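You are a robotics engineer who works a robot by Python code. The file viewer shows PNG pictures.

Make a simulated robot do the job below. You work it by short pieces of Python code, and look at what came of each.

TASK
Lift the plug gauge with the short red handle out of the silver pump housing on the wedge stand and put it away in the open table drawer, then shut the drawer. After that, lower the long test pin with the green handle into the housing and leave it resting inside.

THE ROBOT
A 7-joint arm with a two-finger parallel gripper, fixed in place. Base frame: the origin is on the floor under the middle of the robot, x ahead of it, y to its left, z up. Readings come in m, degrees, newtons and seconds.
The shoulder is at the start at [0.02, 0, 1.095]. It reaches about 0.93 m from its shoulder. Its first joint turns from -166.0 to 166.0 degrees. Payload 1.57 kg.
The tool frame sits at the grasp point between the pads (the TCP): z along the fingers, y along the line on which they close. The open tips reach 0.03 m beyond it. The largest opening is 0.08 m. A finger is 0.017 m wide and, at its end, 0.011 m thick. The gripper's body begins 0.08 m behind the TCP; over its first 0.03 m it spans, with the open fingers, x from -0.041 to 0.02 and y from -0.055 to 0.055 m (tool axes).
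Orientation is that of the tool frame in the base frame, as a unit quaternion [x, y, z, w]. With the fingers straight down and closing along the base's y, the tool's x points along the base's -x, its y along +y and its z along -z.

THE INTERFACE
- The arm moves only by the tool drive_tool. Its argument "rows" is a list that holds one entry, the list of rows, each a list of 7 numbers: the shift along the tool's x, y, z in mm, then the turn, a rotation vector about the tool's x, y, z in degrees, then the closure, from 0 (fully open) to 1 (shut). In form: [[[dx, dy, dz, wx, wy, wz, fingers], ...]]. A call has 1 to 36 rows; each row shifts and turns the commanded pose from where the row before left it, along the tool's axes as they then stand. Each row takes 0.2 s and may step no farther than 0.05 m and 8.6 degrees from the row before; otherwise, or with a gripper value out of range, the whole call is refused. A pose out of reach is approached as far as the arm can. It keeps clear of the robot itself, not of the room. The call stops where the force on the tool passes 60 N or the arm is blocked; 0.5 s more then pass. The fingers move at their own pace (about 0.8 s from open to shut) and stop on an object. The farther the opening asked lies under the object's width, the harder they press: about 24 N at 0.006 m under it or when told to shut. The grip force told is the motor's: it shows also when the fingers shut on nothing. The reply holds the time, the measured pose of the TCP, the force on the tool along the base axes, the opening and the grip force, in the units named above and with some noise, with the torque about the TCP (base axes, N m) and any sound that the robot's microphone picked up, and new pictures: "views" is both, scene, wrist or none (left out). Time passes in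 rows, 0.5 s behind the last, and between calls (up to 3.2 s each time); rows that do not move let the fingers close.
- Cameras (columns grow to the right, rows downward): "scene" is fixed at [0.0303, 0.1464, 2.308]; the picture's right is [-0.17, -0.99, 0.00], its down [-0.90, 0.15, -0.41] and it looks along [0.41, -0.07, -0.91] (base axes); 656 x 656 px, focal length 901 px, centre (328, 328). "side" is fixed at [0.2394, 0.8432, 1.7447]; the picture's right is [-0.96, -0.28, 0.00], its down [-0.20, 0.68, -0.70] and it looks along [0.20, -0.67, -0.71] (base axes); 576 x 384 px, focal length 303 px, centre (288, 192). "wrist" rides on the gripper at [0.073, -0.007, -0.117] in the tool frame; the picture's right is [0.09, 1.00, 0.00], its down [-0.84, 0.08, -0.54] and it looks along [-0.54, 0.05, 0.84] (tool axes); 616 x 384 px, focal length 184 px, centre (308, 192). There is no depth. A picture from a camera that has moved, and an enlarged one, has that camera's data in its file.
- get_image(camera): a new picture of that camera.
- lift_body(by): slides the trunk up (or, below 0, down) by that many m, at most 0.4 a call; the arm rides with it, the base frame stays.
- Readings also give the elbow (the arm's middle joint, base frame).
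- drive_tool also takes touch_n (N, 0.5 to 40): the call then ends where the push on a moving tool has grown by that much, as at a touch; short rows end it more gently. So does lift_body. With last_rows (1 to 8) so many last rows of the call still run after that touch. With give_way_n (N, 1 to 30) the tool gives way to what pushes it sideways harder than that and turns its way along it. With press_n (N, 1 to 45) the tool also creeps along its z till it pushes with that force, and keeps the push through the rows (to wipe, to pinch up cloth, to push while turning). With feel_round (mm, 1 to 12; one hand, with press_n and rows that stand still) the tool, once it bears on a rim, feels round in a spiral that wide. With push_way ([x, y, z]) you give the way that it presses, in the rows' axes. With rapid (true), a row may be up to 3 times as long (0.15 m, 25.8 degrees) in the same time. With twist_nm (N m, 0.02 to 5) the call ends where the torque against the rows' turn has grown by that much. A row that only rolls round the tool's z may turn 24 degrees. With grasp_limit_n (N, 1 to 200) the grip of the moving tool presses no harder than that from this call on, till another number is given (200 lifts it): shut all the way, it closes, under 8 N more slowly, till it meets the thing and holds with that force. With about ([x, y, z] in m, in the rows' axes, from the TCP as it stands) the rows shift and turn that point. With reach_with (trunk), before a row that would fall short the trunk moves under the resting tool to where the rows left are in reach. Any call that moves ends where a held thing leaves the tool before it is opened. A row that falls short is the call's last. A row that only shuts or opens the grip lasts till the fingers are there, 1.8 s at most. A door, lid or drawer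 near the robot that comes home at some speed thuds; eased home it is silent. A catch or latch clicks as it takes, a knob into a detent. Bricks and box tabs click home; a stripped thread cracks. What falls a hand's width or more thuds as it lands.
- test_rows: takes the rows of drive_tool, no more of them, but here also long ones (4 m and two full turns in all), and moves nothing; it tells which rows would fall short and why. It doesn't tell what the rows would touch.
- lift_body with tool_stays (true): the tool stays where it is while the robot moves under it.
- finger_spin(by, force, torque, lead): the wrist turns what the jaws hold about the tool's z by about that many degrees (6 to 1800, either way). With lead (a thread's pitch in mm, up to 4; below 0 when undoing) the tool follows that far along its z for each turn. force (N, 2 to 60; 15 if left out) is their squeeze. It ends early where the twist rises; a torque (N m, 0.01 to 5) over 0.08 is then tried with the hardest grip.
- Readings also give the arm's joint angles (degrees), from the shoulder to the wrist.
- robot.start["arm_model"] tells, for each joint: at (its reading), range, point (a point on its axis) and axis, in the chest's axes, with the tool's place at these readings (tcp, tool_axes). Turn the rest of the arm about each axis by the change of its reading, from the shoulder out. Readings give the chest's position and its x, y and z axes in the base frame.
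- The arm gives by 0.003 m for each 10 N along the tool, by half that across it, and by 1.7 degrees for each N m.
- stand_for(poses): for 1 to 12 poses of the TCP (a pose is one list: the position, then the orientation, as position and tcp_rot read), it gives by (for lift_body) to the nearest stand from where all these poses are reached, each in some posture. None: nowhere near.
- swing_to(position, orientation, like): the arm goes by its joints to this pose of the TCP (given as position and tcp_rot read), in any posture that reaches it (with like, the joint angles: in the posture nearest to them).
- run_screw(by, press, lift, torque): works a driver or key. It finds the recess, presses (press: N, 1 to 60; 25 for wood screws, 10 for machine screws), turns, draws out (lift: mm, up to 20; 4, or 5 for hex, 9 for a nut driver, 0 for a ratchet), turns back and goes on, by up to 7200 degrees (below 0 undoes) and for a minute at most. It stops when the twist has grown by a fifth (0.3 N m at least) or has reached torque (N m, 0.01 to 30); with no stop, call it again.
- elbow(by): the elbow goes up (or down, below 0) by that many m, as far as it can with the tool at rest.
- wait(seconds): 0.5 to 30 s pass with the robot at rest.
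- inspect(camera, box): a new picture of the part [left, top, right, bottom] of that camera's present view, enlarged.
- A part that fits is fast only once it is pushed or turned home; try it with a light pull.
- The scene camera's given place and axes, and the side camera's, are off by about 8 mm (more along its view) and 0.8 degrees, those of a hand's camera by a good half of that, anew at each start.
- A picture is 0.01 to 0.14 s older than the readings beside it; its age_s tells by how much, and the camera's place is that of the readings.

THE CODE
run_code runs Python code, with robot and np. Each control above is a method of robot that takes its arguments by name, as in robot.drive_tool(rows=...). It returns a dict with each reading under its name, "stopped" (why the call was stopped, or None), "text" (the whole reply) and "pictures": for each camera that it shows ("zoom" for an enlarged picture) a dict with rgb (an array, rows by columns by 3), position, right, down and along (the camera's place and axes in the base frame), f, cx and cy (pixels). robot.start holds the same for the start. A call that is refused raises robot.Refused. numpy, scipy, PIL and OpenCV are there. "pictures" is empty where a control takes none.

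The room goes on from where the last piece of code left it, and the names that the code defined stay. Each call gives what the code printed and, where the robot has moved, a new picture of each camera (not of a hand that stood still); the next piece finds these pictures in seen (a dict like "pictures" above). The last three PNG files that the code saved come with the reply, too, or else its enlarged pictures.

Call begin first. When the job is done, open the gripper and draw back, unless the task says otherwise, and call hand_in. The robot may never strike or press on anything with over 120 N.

Request:
begin()

```text
The code runs in /workdir/runs/start0.
time: 0.0
position: [0.471, 0.0994, 1.3458]
tcp_rot: [0.0, 1.0, 0.0, 0.0]
wrist_force: [-0.1, 0.7, 0.7]
ft_torque: [-0.01, 0.01, 0.0]
grip_width: 0.0798
grip_force: 0.1
joint angles: [-12.3, 19.8, 0.4, 50.2, -0.1, 110.0, 12.6]
elbow: [0.1712, 0.0309, 1.4204]
trunk travel left (down, up): [-0.275, 0.205]
chest position: [-0.0002, -0.0006, 1.0946]
chest axes: [[1.0, 0.0, 0.0], [0.0, 1.0, 0.0], [0.0, 0.0, 1.0]]
at 0 s; pictures: scene, wrist, side
```

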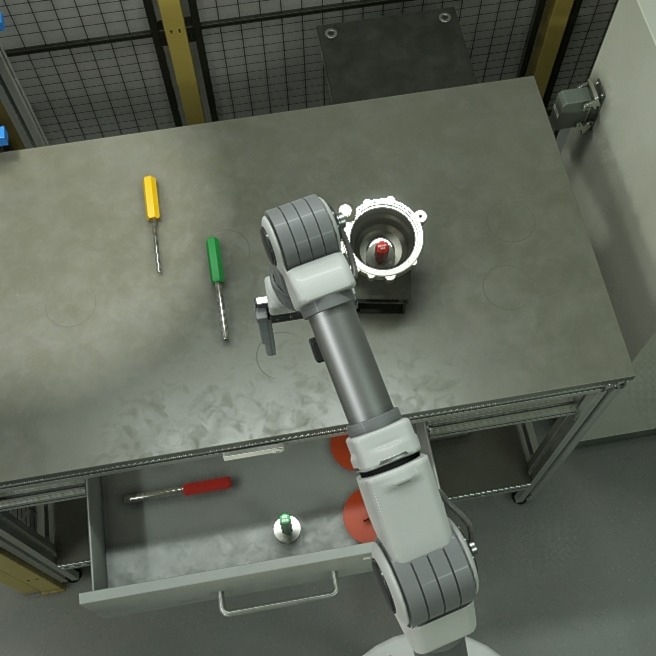

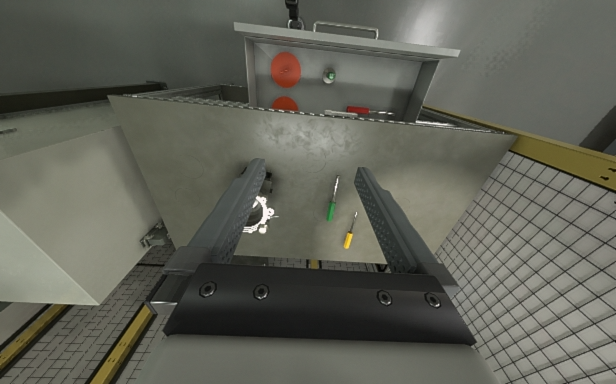

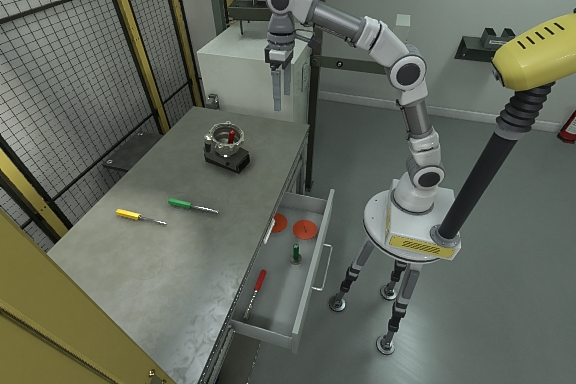

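```python
from PIL import Image
print(robot.start.keys())
print(robot.start['arm_model'])
for k,v in robot.start['pictures'].items(): print(k,{a:b for a,b in v.items() if a!='rgb'})
def save(r,name,cam='zoom'):
    p=r['pictures'][cam]; Image.fromarray(p['rgb']).save(name); print(name,p['rgb'].shape,{a:b for a,b in p.items() if a!='rgb'}); return p
z1=save(robot.inspect(camera='scene',box=[325,185,455,315]),'a.png')
z2=save(robot.inspect(camera='side',box=[180,105,276,185]),'b.png')
z3=save(robot.inspect(camera='scene',box=[70,400,450,630]),'c.png')
```

```text
dict_keys(['stopped', 'text', 'time', 'position', 'tcp_rot', 'wrist_force', 'ft_torque', 'grip_width', 'grip_force', 'joint angles', 'elbow', 'trunk travel left (down, up)', 'chest position', 'chest axes', 'pictures', 'arm_model'])
{'at': [-12.31, 19.78, 0.39, 50.2, -0.14, 110.02, 12.63], 'range': [[-164.0, 164.0], [-84.0, 118.0], [-147.0, 147.0], [2.0, 147.0], [-164.0, 164.0], [-115.0, 115.0], [-172.0, 172.0]], 'point': [[0.02, 0.0, -0.14], [0.02, 0.0, 0.0], [0.0557, 0.0078, 0.1016], [0.1704, 0.0331, 0.3272], [0.2588, 0.0528, 0.3966], [0.4707, 0.1002, 0.4757], [0.4707, 0.1002, 0.4057]], 'axis': [[0.0, 0.0, -1.0], [-0.2132, 0.977, 0.0], [0.3306, 0.0721, 0.941], [-0.2194, 0.9756, 0.0023], [0.9169, 0.2054, 0.3423], [-0.2185, 0.9758, -0.0001], [0.0, -0.0001, -1.0]], 'slides': [False, False, False, False, False, False, False], 'tcp': [0.4707, 0.1002, 0.2507], 'tool_axes': [[-1.0, 0.0, 0.0], [0.0, 1.0, -0.0001], [0.0, -0.0001, -1.0]]}
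scene {'position': array([0.0303, 0.1464, 2.308 ]), 'right': array([-0.1677, -0.9858,  0.    ]), 'down': array([-0.8983,  0.1528, -0.412 ]), 'along': array([ 0.4061, -0.0691, -0.9112]), 'f': 901.2, 'cx': 328.0, 'cy': 328.0, 'age_s': 0.069}
wrist {'position': array([0.399 , 0.0934, 1.4626]), 'right': array([-9.130e-02,  9.959e-01, -2.000e-04]), 'down': array([0.8364, 0.0767, 0.5427]), 'along': array([ 0.5404,  0.0494, -0.84  ]), 'f': 183.9, 'cx': 308.0, 'cy': 192.0, 'age_s': 0.068}
side {'position': array([0.2394, 0.8432, 1.7447]), 'right': array([-0.9592, -0.2827,  0.    ]), 'down': array([-0.2009,  0.6816, -0.7036]), 'along': array([ 0.1989, -0.6749, -0.7106]), 'f': 302.8, 'cx': 288.0, 'cy': 192.0, 'age_s': 0.074}
a.png (656, 656, 3) {'position': array([0.0303, 0.1464, 2.308 ]), 'right': array([-0.1677, -0.9858,  0.    ]), 'down': array([-0.8983,  0.1528, -0.412 ]), 'along': array([ 0.4061, -0.0691, -0.9112]), 'f': 4547.5, 'cx': 15.1, 'cy': 721.6, 'age_s': 0.069}
b.png (384, 576, 3) {'position': array([0.2394, 0.8432, 1.7447]), 'right': array([-0.9592, -0.2827,  0.    ]), 'down': array([-0.2009,  0.6816, -0.7036]), 'along': array([ 0.1989, -0.6749, -0.7106]), 'f': 1453.7, 'cx': 576.0, 'cy': 417.6, 'age_s': 0.074}
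c.png (656, 656, 3) {'position': array([0.0303, 0.1464, 2.308 ]), 'right': array([-0.1677, -0.9858,  0.    ]), 'down': array([-0.8983,  0.1528, -0.412 ]), 'along': array([ 0.4061, -0.0691, -0.9112]), 'f': 1555.7, 'cx': 445.4, 'cy': 89.8, 'age_s': 0.069}
at 0 s; pictures: a.png, b.png, c.png
```

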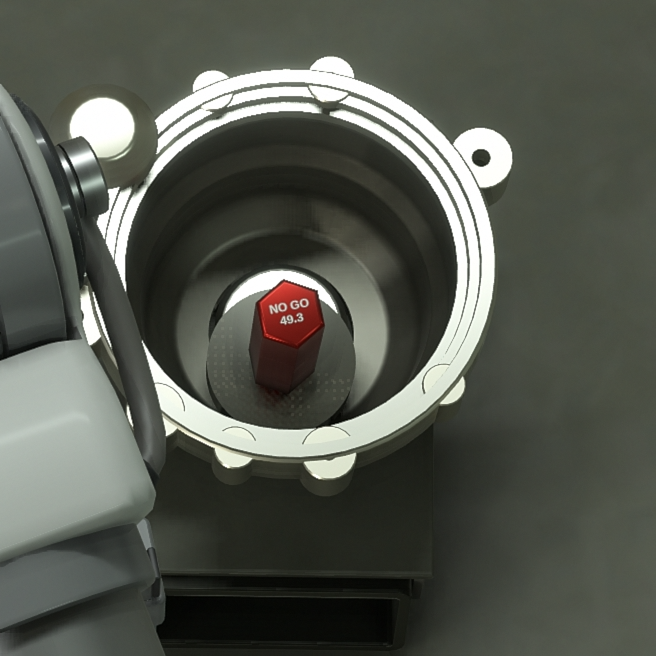

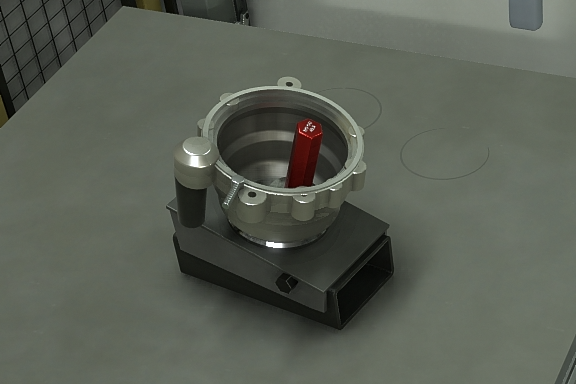

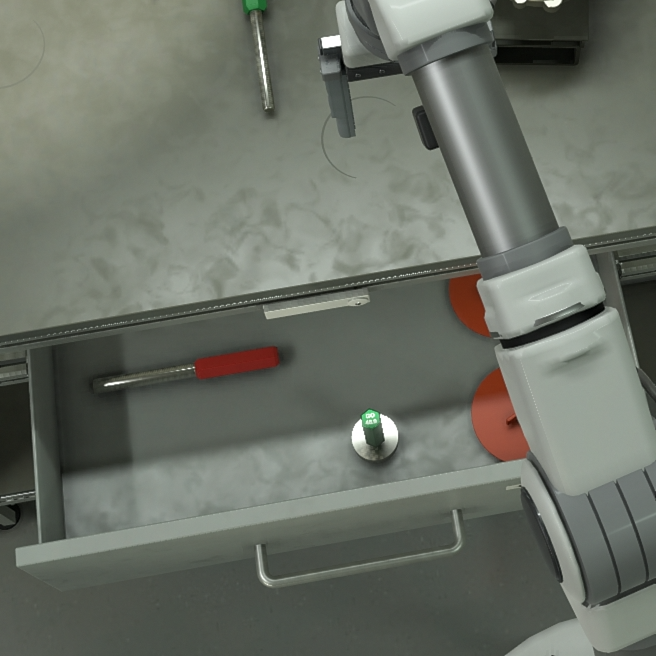

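```python
z4=save(robot.inspect(camera='scene',box=[110,165,300,355]),'a.png')
z5=save(robot.inspect(camera='side',box=[105,160,240,250]),'b.png')
z6=save(robot.inspect(camera='side',box=[160,180,430,360]),'c.png')
```

```text
a.png (656, 656, 3) {'position': array([0.0303, 0.1464, 2.308 ]), 'right': array([-0.1677, -0.9858,  0.    ]), 'down': array([-0.8983,  0.1528, -0.412 ]), 'along': array([ 0.4061, -0.0691, -0.9112]), 'f': 3111.4, 'cx': 752.7, 'cy': 562.8, 'age_s': 0.069}
b.png (384, 576, 3) {'position': array([0.2394, 0.8432, 1.7447]), 'right': array([-0.9592, -0.2827,  0.    ]), 'down': array([-0.2009,  0.6816, -0.7036]), 'along': array([ 0.1989, -0.6749, -0.7106]), 'f': 1292.1, 'cx': 780.8, 'cy': 136.5, 'age_s': 0.074}
c.png (384, 576, 3) {'position': array([0.2394, 0.8432, 1.7447]), 'right': array([-0.9592, -0.2827,  0.    ]), 'down': array([-0.2009,  0.6816, -0.7036]), 'along': array([ 0.1989, -0.6749, -0.7106]), 'f': 646.1, 'cx': 273.1, 'cy': 25.6, 'age_s': 0.074}
at 0 s; pictures: a.png, b.png, c.png
```

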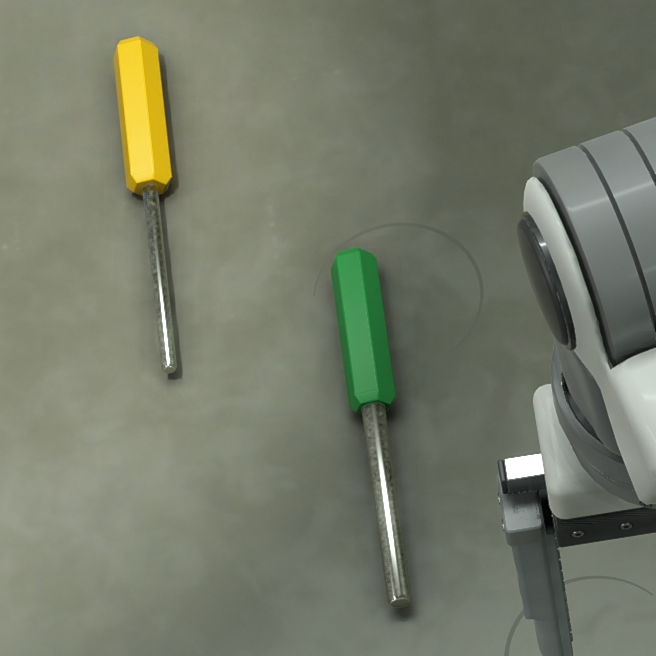

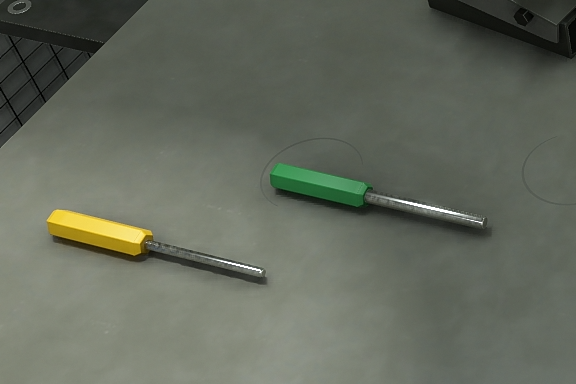

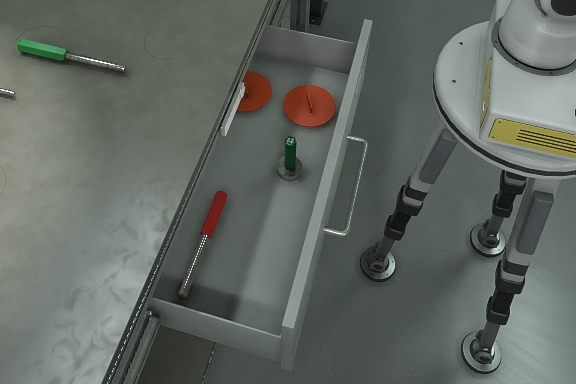

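```python
from scipy.spatial.transform import Rotation as R
np.set_printoptions(precision=4,suppress=True,linewidth=150)
def ray(p,u,v):
    d=np.array(p['along'])+np.array(p['right'])*(u-p['cx'])/p['f']+np.array(p['down'])*(v-p['cy'])/p['f']
    return np.array(p['position']),d/np.linalg.norm(d)
def tri(*obs):
    A=np.zeros((3,3));b=np.zeros(3);rs=[]
    for p,u,v in obs:
        o,d=ray(p,u,v);M=np.eye(3)-np.outer(d,d);A+=M;b+=M@o;rs.append((o,M))
    x=np.linalg.solve(A,b)
    return x,np.array([np.linalg.norm(M@(x-o)) for o,M in rs])
def onz(p,u,v,z):
    o,d=ray(p,u,v);return o+d*(z-o[2])/d[2]
def proj(p,x):
    d=np.array(x)-p['position'];z=d@p['along']
    return np.array([p['cx']+p['f']*(d@p['right'])/z,p['cy']+p['f']*(d@p['down'])/z])
print('red top',tri((z1,289,312),(z2,309,126)))
print('lug right',tri((z1,481,157),(z2,289,83)))
print('knob',tri((z1,101,127),(z2,197,146)))
print('green tip',tri((z4,400,602),(z5,485,222)))
print('green neck',tri((z4,373,405),(z5,367,195)))
print('green end',tri((z4,353,255),(z5,274,175)))
print('yellow tip',tri((z4,170,370),(z5,263,272)))
print('yellow end',tri((z4,135,43),(z5,52,222)))
print('GO top',tri((z3,371,418),(z6,291,140)))
print('GO base',tri((z3,374,437),(z6,289,166)))
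print('red pin end',tri((z3,277,356),(z6,222,193)))
print('red pin tip',tri((z3,95,386),(z6,183,295)))
print('handle L',tri((z3,267,582),(z6,345,234)))
print('handle R',tri((z3,460,545),(z6,366,141)))
print('front top L',tri((z3,17,550),(z6,283,326)), tri((z3,18,563),(z6,294,328)))
S=robot.start['pictures']
print('table corner', tri((S['scene'],633,378),(S['side'],309,125)), tri((S['scene'],534,76),(S['side'],193,107)))
```

```text
red top (array([ 0.7197, -0.0547,  1.0677]), array([0.0112, 0.0112]))
lug right (array([ 0.7731, -0.1289,  1.0533]), array([0.0111, 0.0111]))
knob (array([ 0.7979, -0.0087,  1.0637]), array([0.0107, 0.0107]))
green tip (array([0.678 , 0.2161, 0.9012]), array([0.0114, 0.0114]))
green neck (array([0.7895, 0.2171, 0.9017]), array([0.012, 0.012]))
green end (array([0.8805, 0.2179, 0.9001]), array([0.0129, 0.0129]))
yellow tip (array([0.8281, 0.318 , 0.9015]), array([0.013, 0.013]))
yellow end (array([1.0314, 0.32  , 0.9005]), array([0.0137, 0.0137]))
GO top (array([0.3958, 0.1618, 0.7288]), array([0.0099, 0.0099]))
GO base (array([0.3966, 0.1624, 0.6393]), array([0.0113, 0.0113]))
red pin end (array([0.5034, 0.2547, 0.6364]), array([0.012, 0.012]))
red pin tip (array([0.5042, 0.4549, 0.6305]), array([0.0111, 0.0111]))
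handle L (array([0.2613, 0.2897, 0.6737]), array([0.0096, 0.0096]))
handle R (array([0.2624, 0.092 , 0.6835]), array([0.009, 0.009]))
front top L (array([0.3143, 0.5101, 0.7855]), array([0.0091, 0.0091])) (array([0.3   , 0.5092, 0.7887]), array([0.0074, 0.0074]))
table corner (array([ 0.4987, -0.4542,  0.8891]), array([0.0128, 0.0128])) (array([ 1.157 , -0.4582,  0.8807]), array([0.0137, 0.0137]))
at 0 s; pictures: none, as the robot has not moved
```

```python
import pickle
ST={'r':robot.start}
def upd(r,show=True):
    ST['r']=r
    if show: print('t',r['time'],'pos',np.array(r['position']),'q',np.array(r['tcp_rot']),'F',r['wrist_force'],'T',r['ft_torque'],'w',r['grip_width'],r['grip_force'],'J',r['joint angles'],'stop',r['stopped'])
    return r
def cur():
    r=ST['r'];return np.array(r['position']),R.from_quat(r['tcp_rot'])
G={'g':0.0}
def mkrows(way,step=0.03,ang=6.0,g=None,start=None):
    p,q=cur() if start is None else start
    g=G['g'] if g is None else g
    rows=[]
    for P,Q in way:
        P=np.array(P,float); Q=q if Q is None else Q
        rv=(q.inv()*Q).as_rotvec()
        n=int(max(1,np.ceil(np.linalg.norm(P-p)/step),np.ceil(np.degrees(np.linalg.norm(rv))/ang)))
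        dp=(P-p)/n; dq=R.from_rotvec(rv/n)
        for i in range(n):
            rows.append([float(x) for x in list(q.inv().apply(dp)*1000)+list(np.degrees(rv/n))+[g]])
            q=q*dq
        p=P
    return rows
def go(P,Q=None,step=0.03,ang=6.0,g=None,show=True,**kw):
    if g is not None: G['g']=g
    rows=mkrows([(P,Q)],step,ang)
    for i in range(0,len(rows),36):
        r=upd(robot.drive_tool(rows=[rows[i:i+36]],**kw),show)
        if r['stopped']: print(r['text']);break
    return r
def test(P,Q=None,start=None):
    rows=mkrows([(P,Q)],0.1,20,start=start)
    return robot.test_rows(rows=[rows])['text']
def Rzy(z,y):
    z=np.array(z,float);z/=np.linalg.norm(z);y=np.array(y,float);y-=z*(y@z);y/=np.linalg.norm(y)
    return R.from_matrix(np.c_[np.cross(y,z),y,z])
DOWN=Rzy([0,0,-1],[0,1,0])
r=upd(robot.lift_body(by=0.17,tool_stays=True))
print(r['text'])
print(test([0.64,-0.06,1.2],DOWN))
```

```text
t 3.1 pos [0.4705 0.0996 1.3463] q [0. 1. 0. 0.] F [0.4, 0.2, 0.1] T [0.02, -0.01, 0.01] w 0.0798 0.0 J [-12.3, 14.3, 0.2, 87.4, -0.1, 78.4, 12.5] stop None
time: 3.1
position: [0.4705, 0.0996, 1.3463]
tcp_rot: [0.0, 1.0, 0.0, 0.0]
wrist_force: [0.4, 0.2, 0.1]
ft_torque: [0.02, -0.01, 0.01]
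grip_width: 0.0798
grip_force: 0.0
joint angles: [-12.3, 14.3, 0.2, 87.4, -0.1, 78.4, 12.5]
elbow: [0.1395, 0.025, 1.6045]
trunk travel left (down, up): [-0.445, 0.035]
chest position: [-0.0005, 0.0002, 1.2656]
chest axes: [[1.0, 0.0, 0.0], [0.0, 1.0, 0.0], [0.0, 0.0, 1.0]]
every row is in reach
at 3 s; pictures: scene, wrist, side
```

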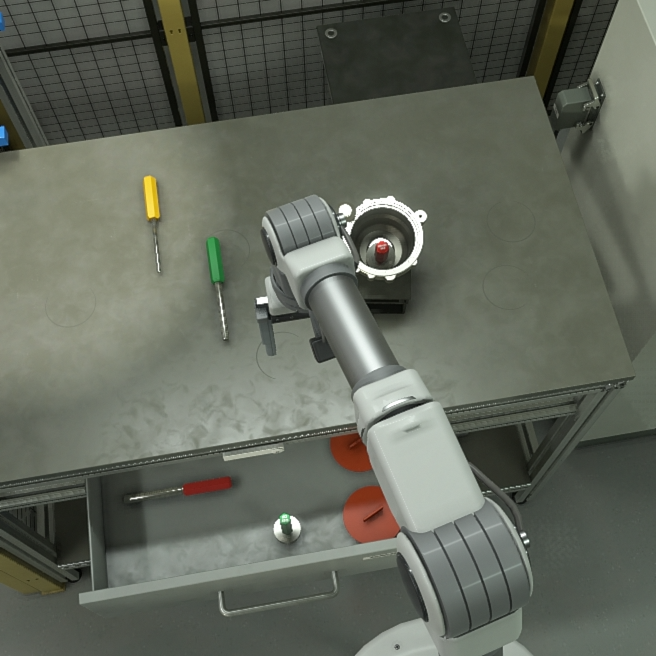

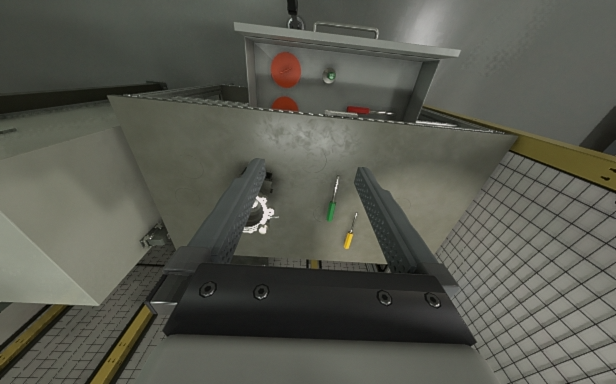

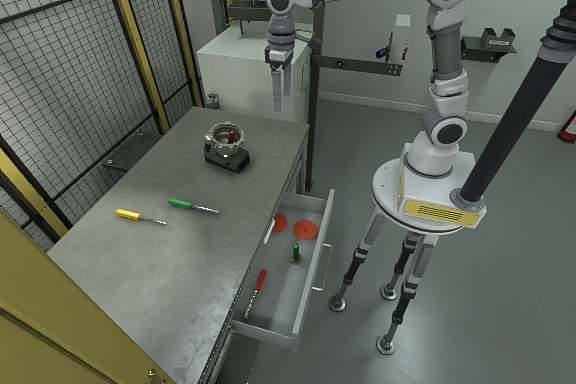

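```python
V={}
def zoom(cam,X=None,half=50,name=None,box=None,fn='a.png'):
    if box is None:
        p=robot.get_image(camera=cam)['pictures'][cam]
        u,v=proj(p,X);H,W=p['rgb'].shape[:2]
        hw=half*W/H
        u=min(max(u,hw),W-hw);v=min(max(v,half),H-half)
        box=[int(u-hw),int(v-half),int(u+hw),int(v+half)]
    z=robot.inspect(camera=cam,box=box)['pictures']['zoom']
    z['cam']=cam;z['tcp']=cur();z['box']=box
    if name: V[name]=z
    if fn: Image.fromarray(z['rgb']).save(fn)
    return z
go([0.66,-0.06,1.19],DOWN)
zoom('wrist',[0.74,-0.06,1.04],60,'w1')
```

```text
t 5.5 pos [ 0.6612 -0.0603  1.1904] q [ 0.     1.     0.001 -0.001] F [0.2, -0.2, -0.8] T [0.0, -0.02, 0.0] w 0.0798 0.0 J [4.2, 52.3, -2.6, 50.8, 2.2, 77.1, -6.4] stop None
at 6 s; pictures: scene, wrist, side, a.png
```

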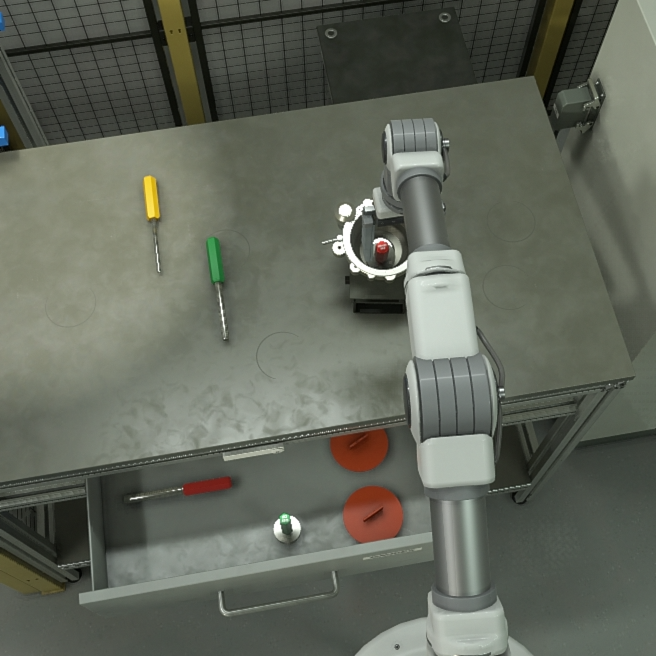

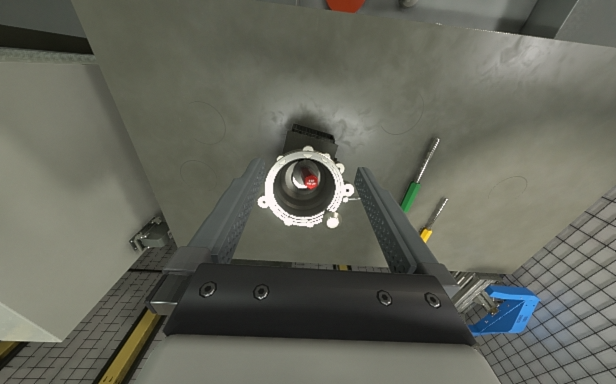

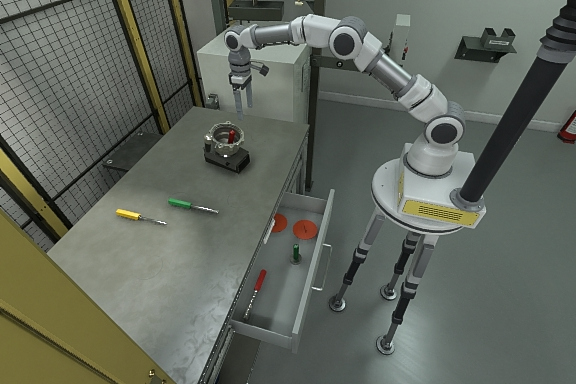

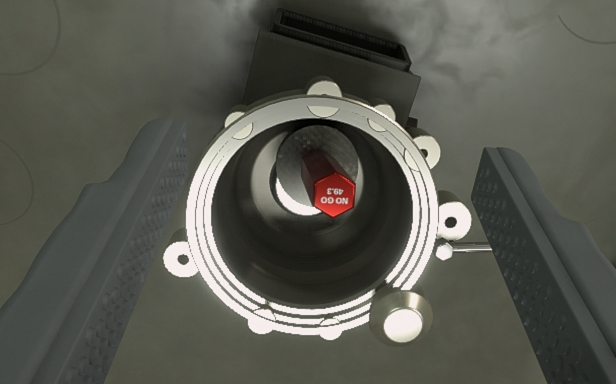

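```python
C=np.array([0.735,-0.055,1.035])
def lookpose(C,zdir,ydir,dist):
    Q=Rzy(zdir,ydir); al=Q.apply([-0.54,0.05,0.84])
    return C-al*dist,Q
def yaw(a): return np.array([-np.sin(np.radians(a)),np.cos(np.radians(a)),0])
for nm,fn,a,zd in [('w2','a.png',65,[0.25,0,-1]),('w3','b.png',-65,[0.25,0,-1]),('w4','c.png',0,[0.5,0,-1])]:
    P,Q=lookpose(C,zd,yaw(a),0.16)
    t=test(P,Q);print(nm,P,t)
    if 'every row' in t:
        go(P,Q);robot.wait(seconds=0.5);zoom('wrist',C,60,nm,fn=fn)
```

```text
w2 [ 0.6731 -0.1363  1.1581] every row is in reach
t 8.3 pos [ 0.6737 -0.1368  1.1566] q [-0.53   0.839 -0.067  0.105] F [0.0, 0.0, -0.2] T [-0.02, -0.03, 0.03] w 0.0798 0.1 J [19.2, 47.9, 11.9, 66.6, -7.5, 52.2, -72.9] stop None
w3 [0.6591 0.0194 1.1546] every row is in reach
t 13.7 pos [0.6587 0.02   1.1553] q [0.533 0.838 0.062 0.103] F [-1.1, -0.7, -0.8] T [-0.02, -0.02, 0.01] w 0.0798 0.0 J [-13.3, 44.1, -18.7, 75.5, 16.3, 49.0, 56.6] stop None
w4 [ 0.5976 -0.063   1.1166] every row is in reach
t 16.9 pos [ 0.5983 -0.0619  1.1165] q [-0.004  0.973  0.     0.23 ] F [0.2, 0.2, 0.9] T [0.02, 0.02, -0.01] w 0.0798 0.1 J [11.7, 33.6, 5.4, 104.1, 2.7, 16.1, -10.8] stop None
at 17 s; pictures: scene, wrist, side, a.png, b.png, c.png
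```

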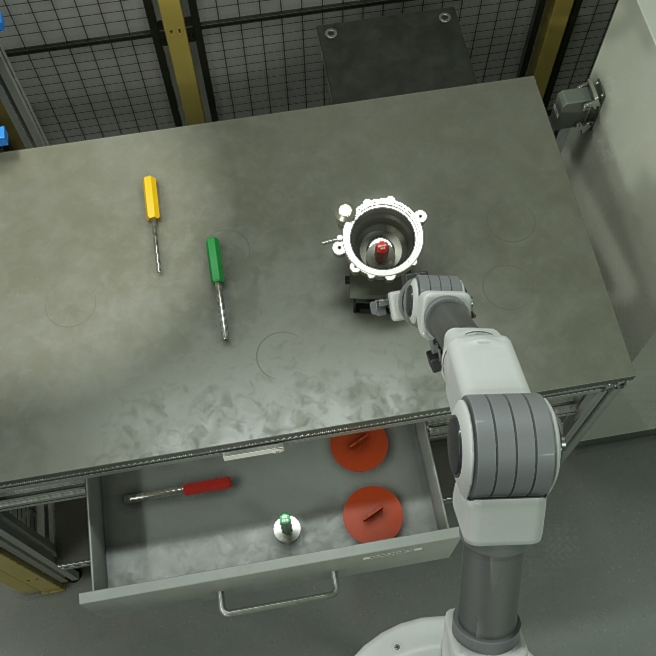

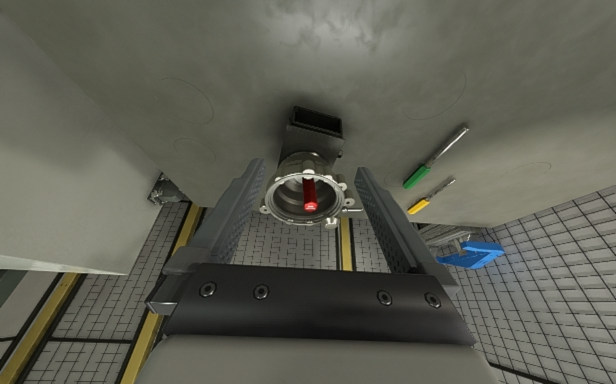

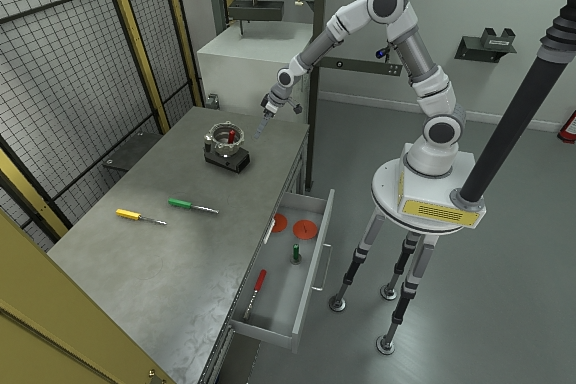

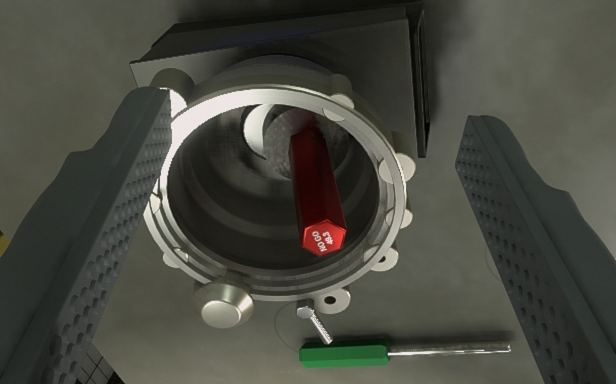

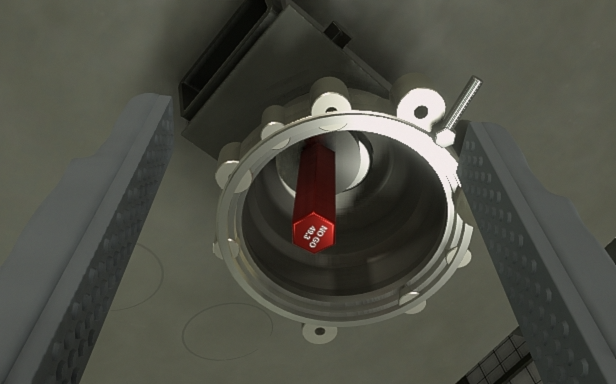

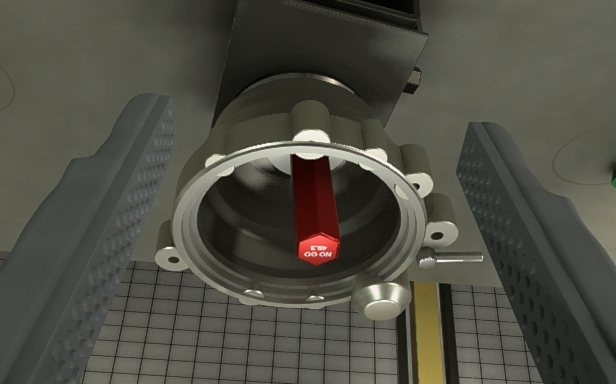

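```python
upd(robot.wait(seconds=0.5))
zoom('scene',box=[315,190,440,315],name='s2',fn='a.png')
zoom('scene',box=[200,410,420,630],name='s3',fn='b.png')
zoom('side',box=[240,190,345,295],name='d3',fn='c.png')
```

```text
t 17.9 pos [ 0.5982 -0.0623  1.1165] q [-0.003  0.973  0.001  0.23 ] F [-0.5, 0.3, -0.7] T [0.0, 0.03, -0.03] w 0.0798 0.2 J [11.6, 33.6, 5.3, 104.0, 2.8, 16.2, -10.7] stop None
at 18 s; pictures: scene, wrist, side, a.png, b.png, c.png
```

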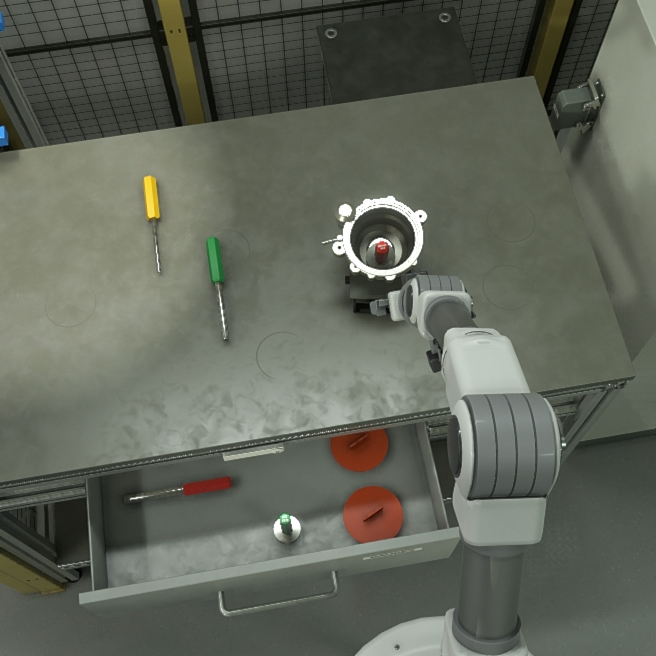

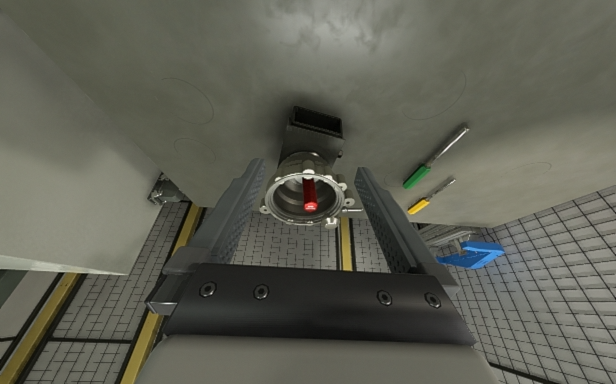

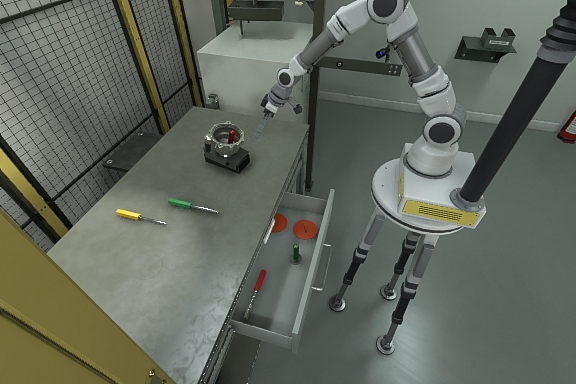

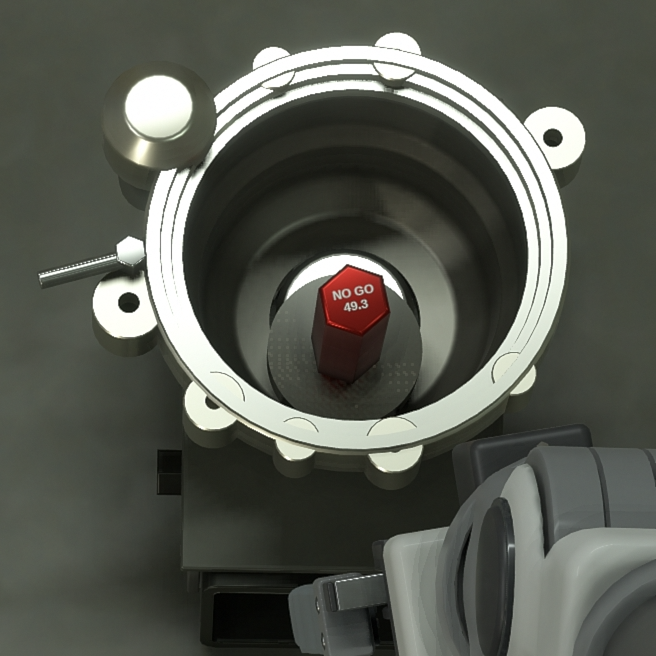

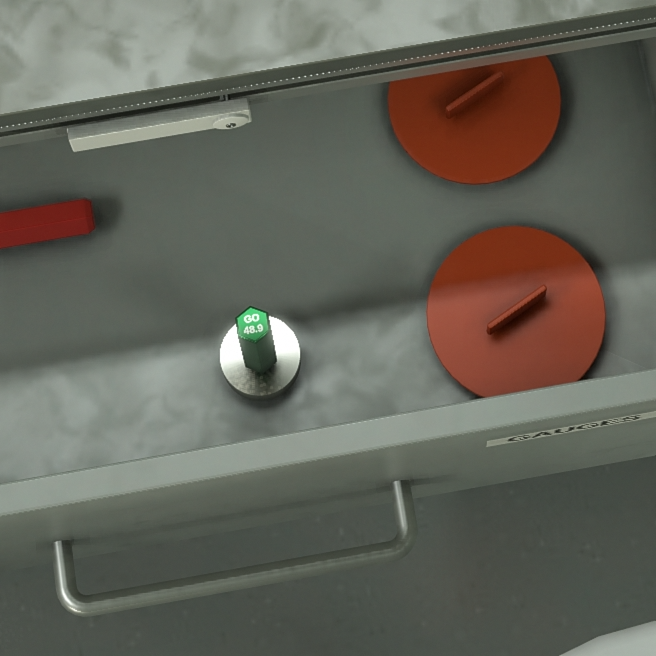

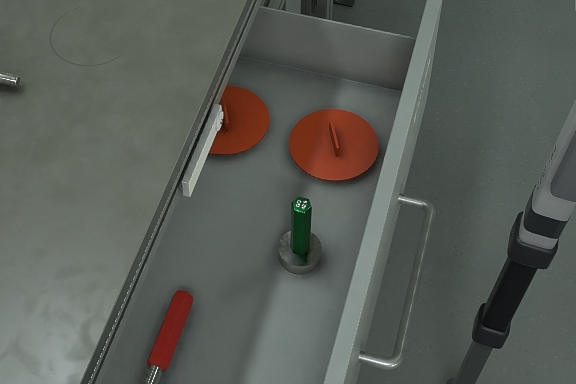

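```python
from scipy.optimize import least_squares
for k,z,c in [('z1',z1,'scene'),('z2',z2,'side'),('z3',z3,'scene'),('z4',z4,'scene'),('z5',z5,'side'),('z6',z6,'side')]:
    z['cam']=c;V[k]=z
OB={
'red':dict(w1=(334.5,195),w2=(323,238.5),w3=(314,233),w4=(319,249),s2=(354,298),z2=(309,126)),
'lugR':dict(w1=(183,260),w3=(319,331),w4=(173,259),s2=(552,137),z2=(289,83)),
'lugL':dict(w1=(451,222),w2=(330,299),w3=(421,110),w4=(437,236),s2=(128.5,302),z2=(252,194)),
'knob':dict(w1=(403,325),w2=(221,314),w4=(381,309),s2=(159,106),z2=(197,146)),
'barb':dict(w1=(444,252),w2=(305,312),w3=(445,138),w4=(427,259),s2=(129,251)),
'gtip':dict(w2=(510,348),z4=(400,602),z5=(485,222)),
'gneck':dict(w2=(388,352),z4=(373,405),z5=(367,195)),
'ytip':dict(z4=(170,370),z5=(263,272)),
'GO':dict(s3=(252,323),d3=(301,205)),
'rtip':dict(z3=(95,386),z6=(183,295)),
'piv':dict(s3=(230,124),d3=(221,118)),
}
CAL={c:np.zeros(6) for c in ['wrist','scene','side']}
def corr(p,cal=None):
    c=(CAL if cal is None else cal)[p['cam']]
    B=np.c_[p['right'],p['down'],p['along']]
    U,_,Vt=np.linalg.svd(B);B=U@Vt
    B2=B@R.from_rotvec(c[3:]).as_matrix()
    q=dict(p);q['position']=np.array(p['position'])+B@c[:3];q['right'],q['down'],q['along']=B2.T
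    return q
def bundle(show=True):
    names=list(OB);cams=['wrist','scene','side']
    X0=np.array([tri(*[(corr(V[k]),*uv) for k,uv in OB[n].items()])[0] for n in names])
    def res(x,det=False):
        cal={c:x[6*i:6*i+6] for i,c in enumerate(cams)};X=x[18:].reshape(-1,3);out=[];cv={}
        for n,Xn in zip(names,X):
            for k,uv in OB[n].items():
                if k not in cv: cv[k]=corr(V[k],cal)
                p=cv[k];e=proj(p,Xn)-uv;d=np.linalg.norm(Xn-p['position'])
                sig=np.hypot(1.0,p['f']*(0.0006/d+(0.0012 if p['cam']=='wrist' else 0)))
                out+=list(e/sig)
                if det and np.linalg.norm(e)/sig>1.5: print(n,k,e,sig)
        for c in cams:
            s=(0.004,0.007) if c=='wrist' else (0.008,0.014)
            out+=list(cal[c][:3]/s[0])+list(cal[c][3:]/s[1])
        return np.array(out)
    s=least_squares(res,np.r_[np.concatenate([CAL[c] for c in cams]),X0.ravel()],x_scale=0.01)
    res(s.x,True)
    cov=np.linalg.inv(s.jac.T@s.jac);sd=np.sqrt(np.diag(cov))
    for i,c in enumerate(cams):
        CAL[c]=s.x[6*i:6*i+6];print(c,CAL[c][:3]*1000,np.degrees(CAL[c][3:]))
    P={}
    for i,n in enumerate(names):
        P[n]=s.x[18+3*i:21+3*i]
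        if show: print(n,P[n],sd[18+3*i:21+3*i]*1000)
    print('cost',s.cost,len(s.fun)-len(s.x))
    return P
PT=bundle()
```

```text
wrist [-3.4069  0.5292 -1.2028] [-0.0504 -0.0422 -0.1451]
scene [ 0.8119 -3.5554 -2.3599] [ 0.4971 -0.2722  0.4075]
side [0.578  1.7923 4.204 ] [0.0641 0.1736 0.2242]
red [ 0.7229 -0.0536  1.0725] [0.7073 0.5921 1.7455]
lugR [ 0.7757 -0.1274  1.0592] [1.1421 0.8803 1.8984]
lugL [0.7482 0.0107 1.0463] [0.8101 0.68   1.8049]
knob [ 0.8015 -0.0084  1.0692] [0.9432 0.7889 1.8282]
barb [0.7605 0.0081 1.056 ] [0.9211 0.7121 1.8694]
gtip [0.6817 0.2188 0.9113] [1.8248 1.5613 2.6338]
gneck [0.7932 0.2186 0.9107] [1.958  1.4966 2.6754]
ytip [0.8325 0.3186 0.9104] [2.698  1.8929 3.2922]
GO [0.4016 0.1695 0.7419] [2.5013 2.9533 4.2209]
rtip [0.5086 0.4587 0.6539] [3.7864 3.4556 6.0807]
piv [0.4897 0.1629 0.8515] [2.0934 2.2596 3.5511]
cost 6.109403055418219 49
at 18 s; pictures: none, as the robot has not moved
```

```python
import cv2
def basis(n):
    n=np.array(n,float);n/=np.linalg.norm(n);a=np.cross([0,1,0],n);a/=np.linalg.norm(a);return a,np.cross(n,a),n
def circ(c,n,r,N=360):
    a,b,n=basis(n);t=np.linspace(0,2*np.pi,N,endpoint=False);return c+r*(np.outer(np.cos(t),a)+np.outer(np.sin(t),b))
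def projs(p,X):
    d=np.array(X)-p['position'];z=d@p['along'];return np.c_[p['cx']+p['f']*(d@p['right'])/z,p['cy']+p['f']*(d@p['down'])/z]
def fitcirc(obs,x0):
    def res(x):
        c=x[:3];n=np.array([x[3],x[4],1]);n/=np.linalg.norm(n);out=[]
        for k,pts in obs.items():
            p=corr(V[k])
            for uv in pts:
                o,d=ray(p,*uv);X=o+d*((c-o)@n)/(d@n);out.append((np.linalg.norm(X-c)-x[5])*1000)
        return out
    s=least_squares(res,x0);n=np.array([s.x[3],s.x[4],1]);print(np.round(s.fun,1));return s.x[:3],n/np.linalg.norm(n),s.x[5]
rim=fitcirc(dict(s2=[(147,240),(567,240),(357,45),(357,449)],w1=[(187,215),(438,215),(312,96),(312,336)],w4=[(173,220),(426,222),(300,142),(300,308)],w3=[(217,205),(335,111),(340,326)],w2=[(262,88),(406,195),(280,301)],z2=[(203,140),(363,145),(281,87),(283,193)]),[0.75,-0.055,1.05,-0.2,0,0.06])
print(rim, np.degrees(np.arccos(rim[1][2])))
print('disc',tri((corr(V['s2']),344.5,350),(corr(V['w1']),317,165),(corr(V['w3']),318,157)))
def overlay(k,curves,fn,sc=1.6,pts=()):
    p=corr(V[k]);im=cv2.resize(p['rgb'],None,fx=sc,fy=sc,interpolation=cv2.INTER_CUBIC)
    for c in curves:
        for u,v in projs(p,c)*sc:
            if abs(u)<5000 and abs(v)<5000: cv2.circle(im,(int(u),int(v)),1,(0,255,255),-1)
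    for x in pts:
        u,v=proj(p,x)*sc;cv2.drawMarker(im,(int(u),int(v)),(255,0,255),cv2.MARKER_CROSS,10)
    if fn: Image.fromarray(im).save(fn)
    return im
c,n,r=rim
print('red rel',(PT['red']-c)@n,(PT['red']-c)-n*((PT['red']-c)@n))
cs=[circ(c,n,r,60)]
overlay('w1',cs,'a.png',pts=[PT['red']]);overlay('w3',cs,'b.png',pts=[PT['red']]);overlay('w2',cs,'c.png',pts=[PT['red']])
```

```text
[-1.   0.6  0.2 -0.6 -0.5  0.  -0.1  0.9  0.5 -0.6 -0.6  0.4  1.3  0.5  0.4 -0.9  0.2 -0.1  0.   0.4 -1.5  0.5]
(array([ 0.7521, -0.0606,  1.0519]), array([-0.2337,  0.0427,  0.9714]), np.float64(0.06485021701039101)) 13.746077157395487
disc (array([ 0.7505, -0.06  ,  0.9891]), array([0.0006, 0.0005, 0.0001]))
red rel 0.027200381882164802 [-0.0228  0.0059 -0.0058]
at 18 s; pictures: a.png, b.png, c.png
```

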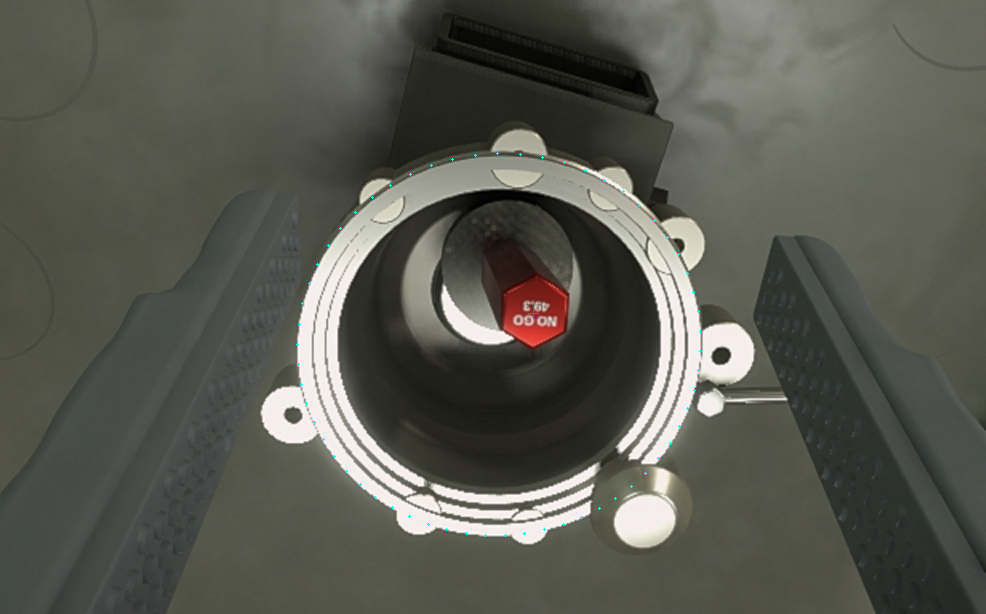

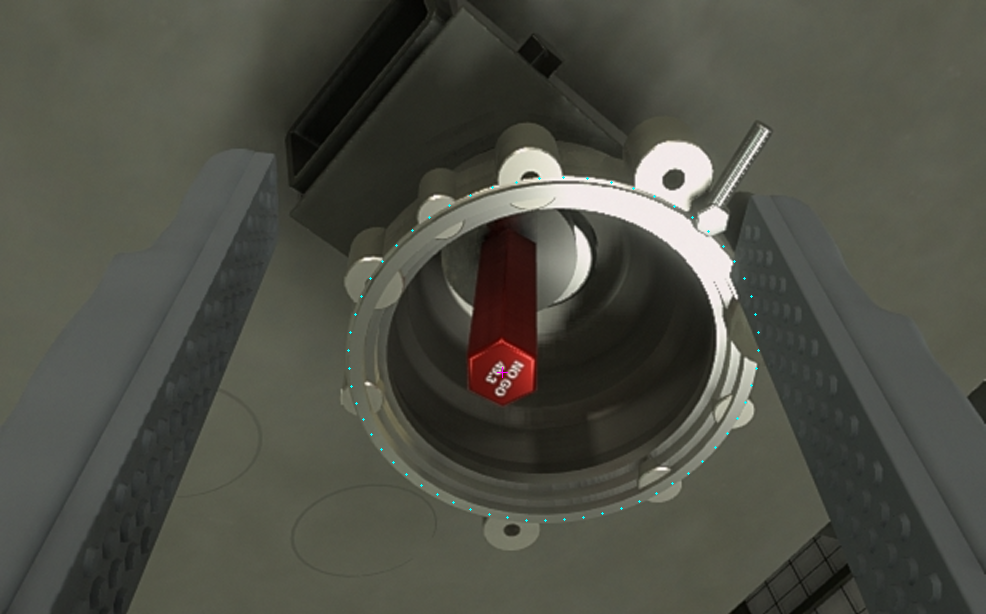

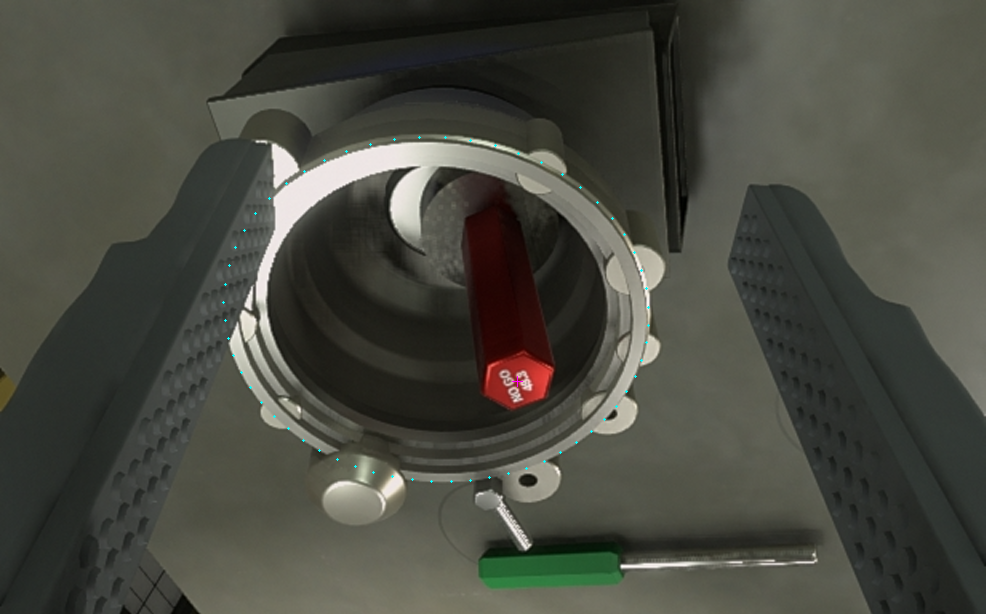

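```python
def onplane(p,u,v,c,n):
    o,d=ray(p,u,v);return o+d*((c-o)@n)/(d@n)
disc=np.array([0.7505,-0.06,0.9891]);top=PT['red'];ax=(top-disc)/np.linalg.norm(top-disc);print(ax)
a,b,_=basis(ax)
for k,pts in dict(w1=[(336,172.5),(356,183),(355,206),(334,218),(314,207),(315,184)],s2=[(348,264),(383,276),(389,313),(360,335),(326,323),(319,286)],w3=[(313,212),(335,223),(334,245),(314,253),(293,243),(293,222)]).items():
    X=np.array([onplane(corr(V[k]),*uv,top,ax) for uv in pts]);X-=X.mean(0)
    zc=X@a+1j*(X@b);print(k,np.abs(zc)*1000,np.degrees(np.angle((zc**6).sum()))/6)
```

```text
[-0.3128  0.0728  0.947 ]
w1 [10.5482 11.1258 10.7535 10.8129 11.1069 10.6989] 4.202805887667764
s2 [11.013  11.2715 11.2504 10.9877 11.1134 11.3494] -0.5535269664121958
w3 [10.9158 11.0308 11.1418 10.582  10.8853 10.8929] 0.5833667917200462
at 18 s; pictures: none, as the robot has not moved
```

```python
yd=R.from_rotvec(ax*np.radians(1.5)).apply(b)
QG=Rzy(-ax,yd)
print(test(top+ax*0.05,QG))
go(top+ax*0.09,QG,g=0.45)
go(top+ax*0.045,QG,step=0.015)
upd(robot.wait(seconds=0.5))
zoom('wrist',top,55,'w5',fn='a.png')
zoom('side',top,35,'d5',fn='b.png')
p,q=cur();print('top in tool',q.inv().apply(top-p))
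overlay('w5',[np.array([p+q.apply([0,0,t]) for t in np.arange(0,0.14,0.005)])],'a.png',pts=[top,disc])
```

```text
every row is in reach
t 19.2 pos [ 0.6932 -0.0474  1.1586] q [-0.005  0.987 -0.037  0.156] F [-0.1, 0.4, -0.5] T [0.02, 0.01, -0.01] w 0.0441 0.0 J [1.5, 46.3, -2.5, 69.2, -1.8, 46.3, -2.6] stop None
t 20.4 pos [ 0.7103 -0.0513  1.1153] q [-0.009  0.986 -0.036  0.16 ] F [-0.7, 0.0, -0.2] T [-0.04, 0.01, -0.03] w 0.0441 0.1 J [2.1, 51.9, -2.2, 66.5, -1.8, 42.9, -3.2] stop None
t 20.9 pos [ 0.7103 -0.0511  1.115 ] q [-0.009  0.986 -0.036  0.16 ] F [0.8, 0.5, -0.1] T [-0.01, 0.0, 0.01] w 0.0441 0.0 J [2.1, 51.9, -2.2, 66.6, -1.8, 42.9, -3.2] stop None
top in tool [0.0015 0.0006 0.0444]
at 21 s; pictures: scene, wrist, side, b.png, a.png
```

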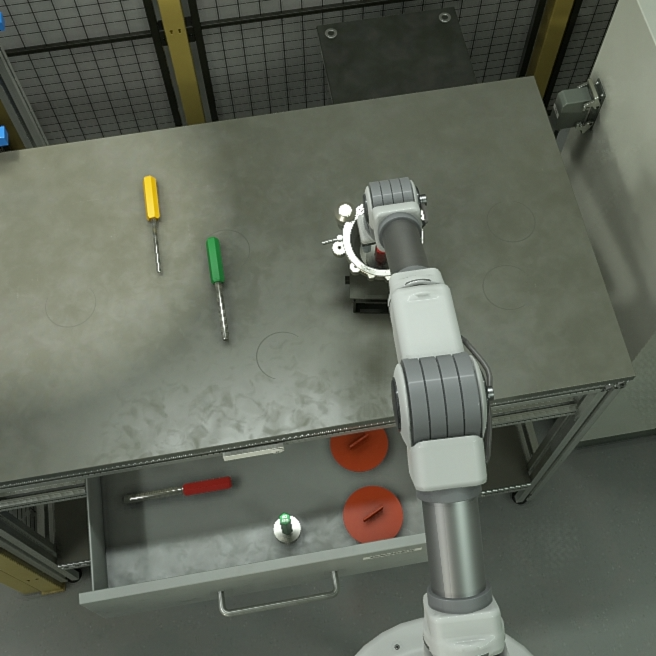

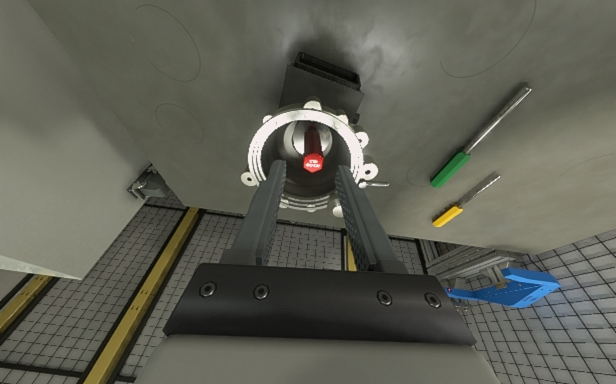

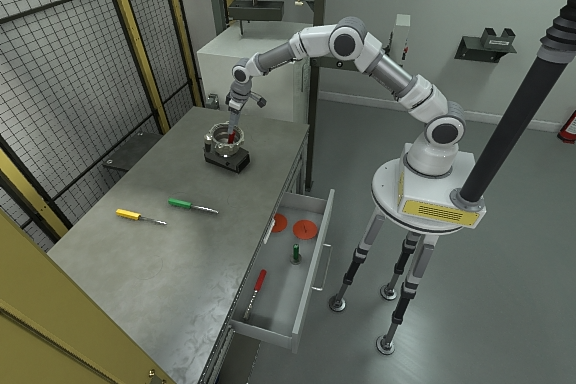

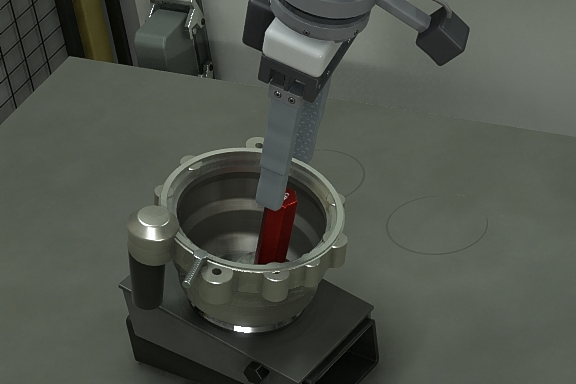

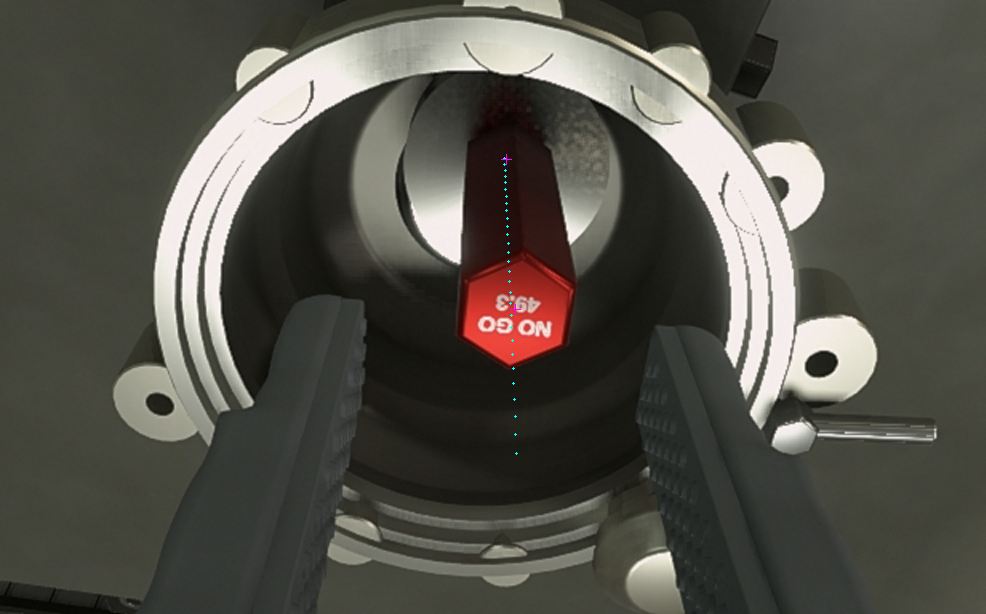

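```python
go(top-ax*0.010+yd*0.0005,QG,step=0.01,touch_n=5)
upd(robot.wait(seconds=0.5))
p,q=cur();print('top in tool',q.inv().apply(top-p))
zoom('wrist',top-ax*0.02,70,'w6',fn='a.png')
zoom('side',top,35,'d6',fn='b.png')
```

```text
t 23.6 pos [ 0.7256 -0.0539  1.0621] q [-0.006  0.987 -0.042  0.158] F [0.3, 0.3, 0.8] T [0.03, 0.0, 0.0] w 0.0441 0.0 J [1.8, 59.1, -2.8, 61.6, -2.0, 40.8, -2.3] stop None
t 24.1 pos [ 0.7258 -0.0538  1.0619] q [-0.006  0.987 -0.042  0.158] F [-0.8, 0.3, 0.2] T [0.0, 0.0, -0.02] w 0.0441 0.0 J [1.8, 59.2, -2.8, 61.5, -2.0, 40.8, -2.3] stop None
top in tool [-0.0006 -0.0007 -0.011 ]
at 24 s; pictures: scene, wrist, side, a.png, b.png
```

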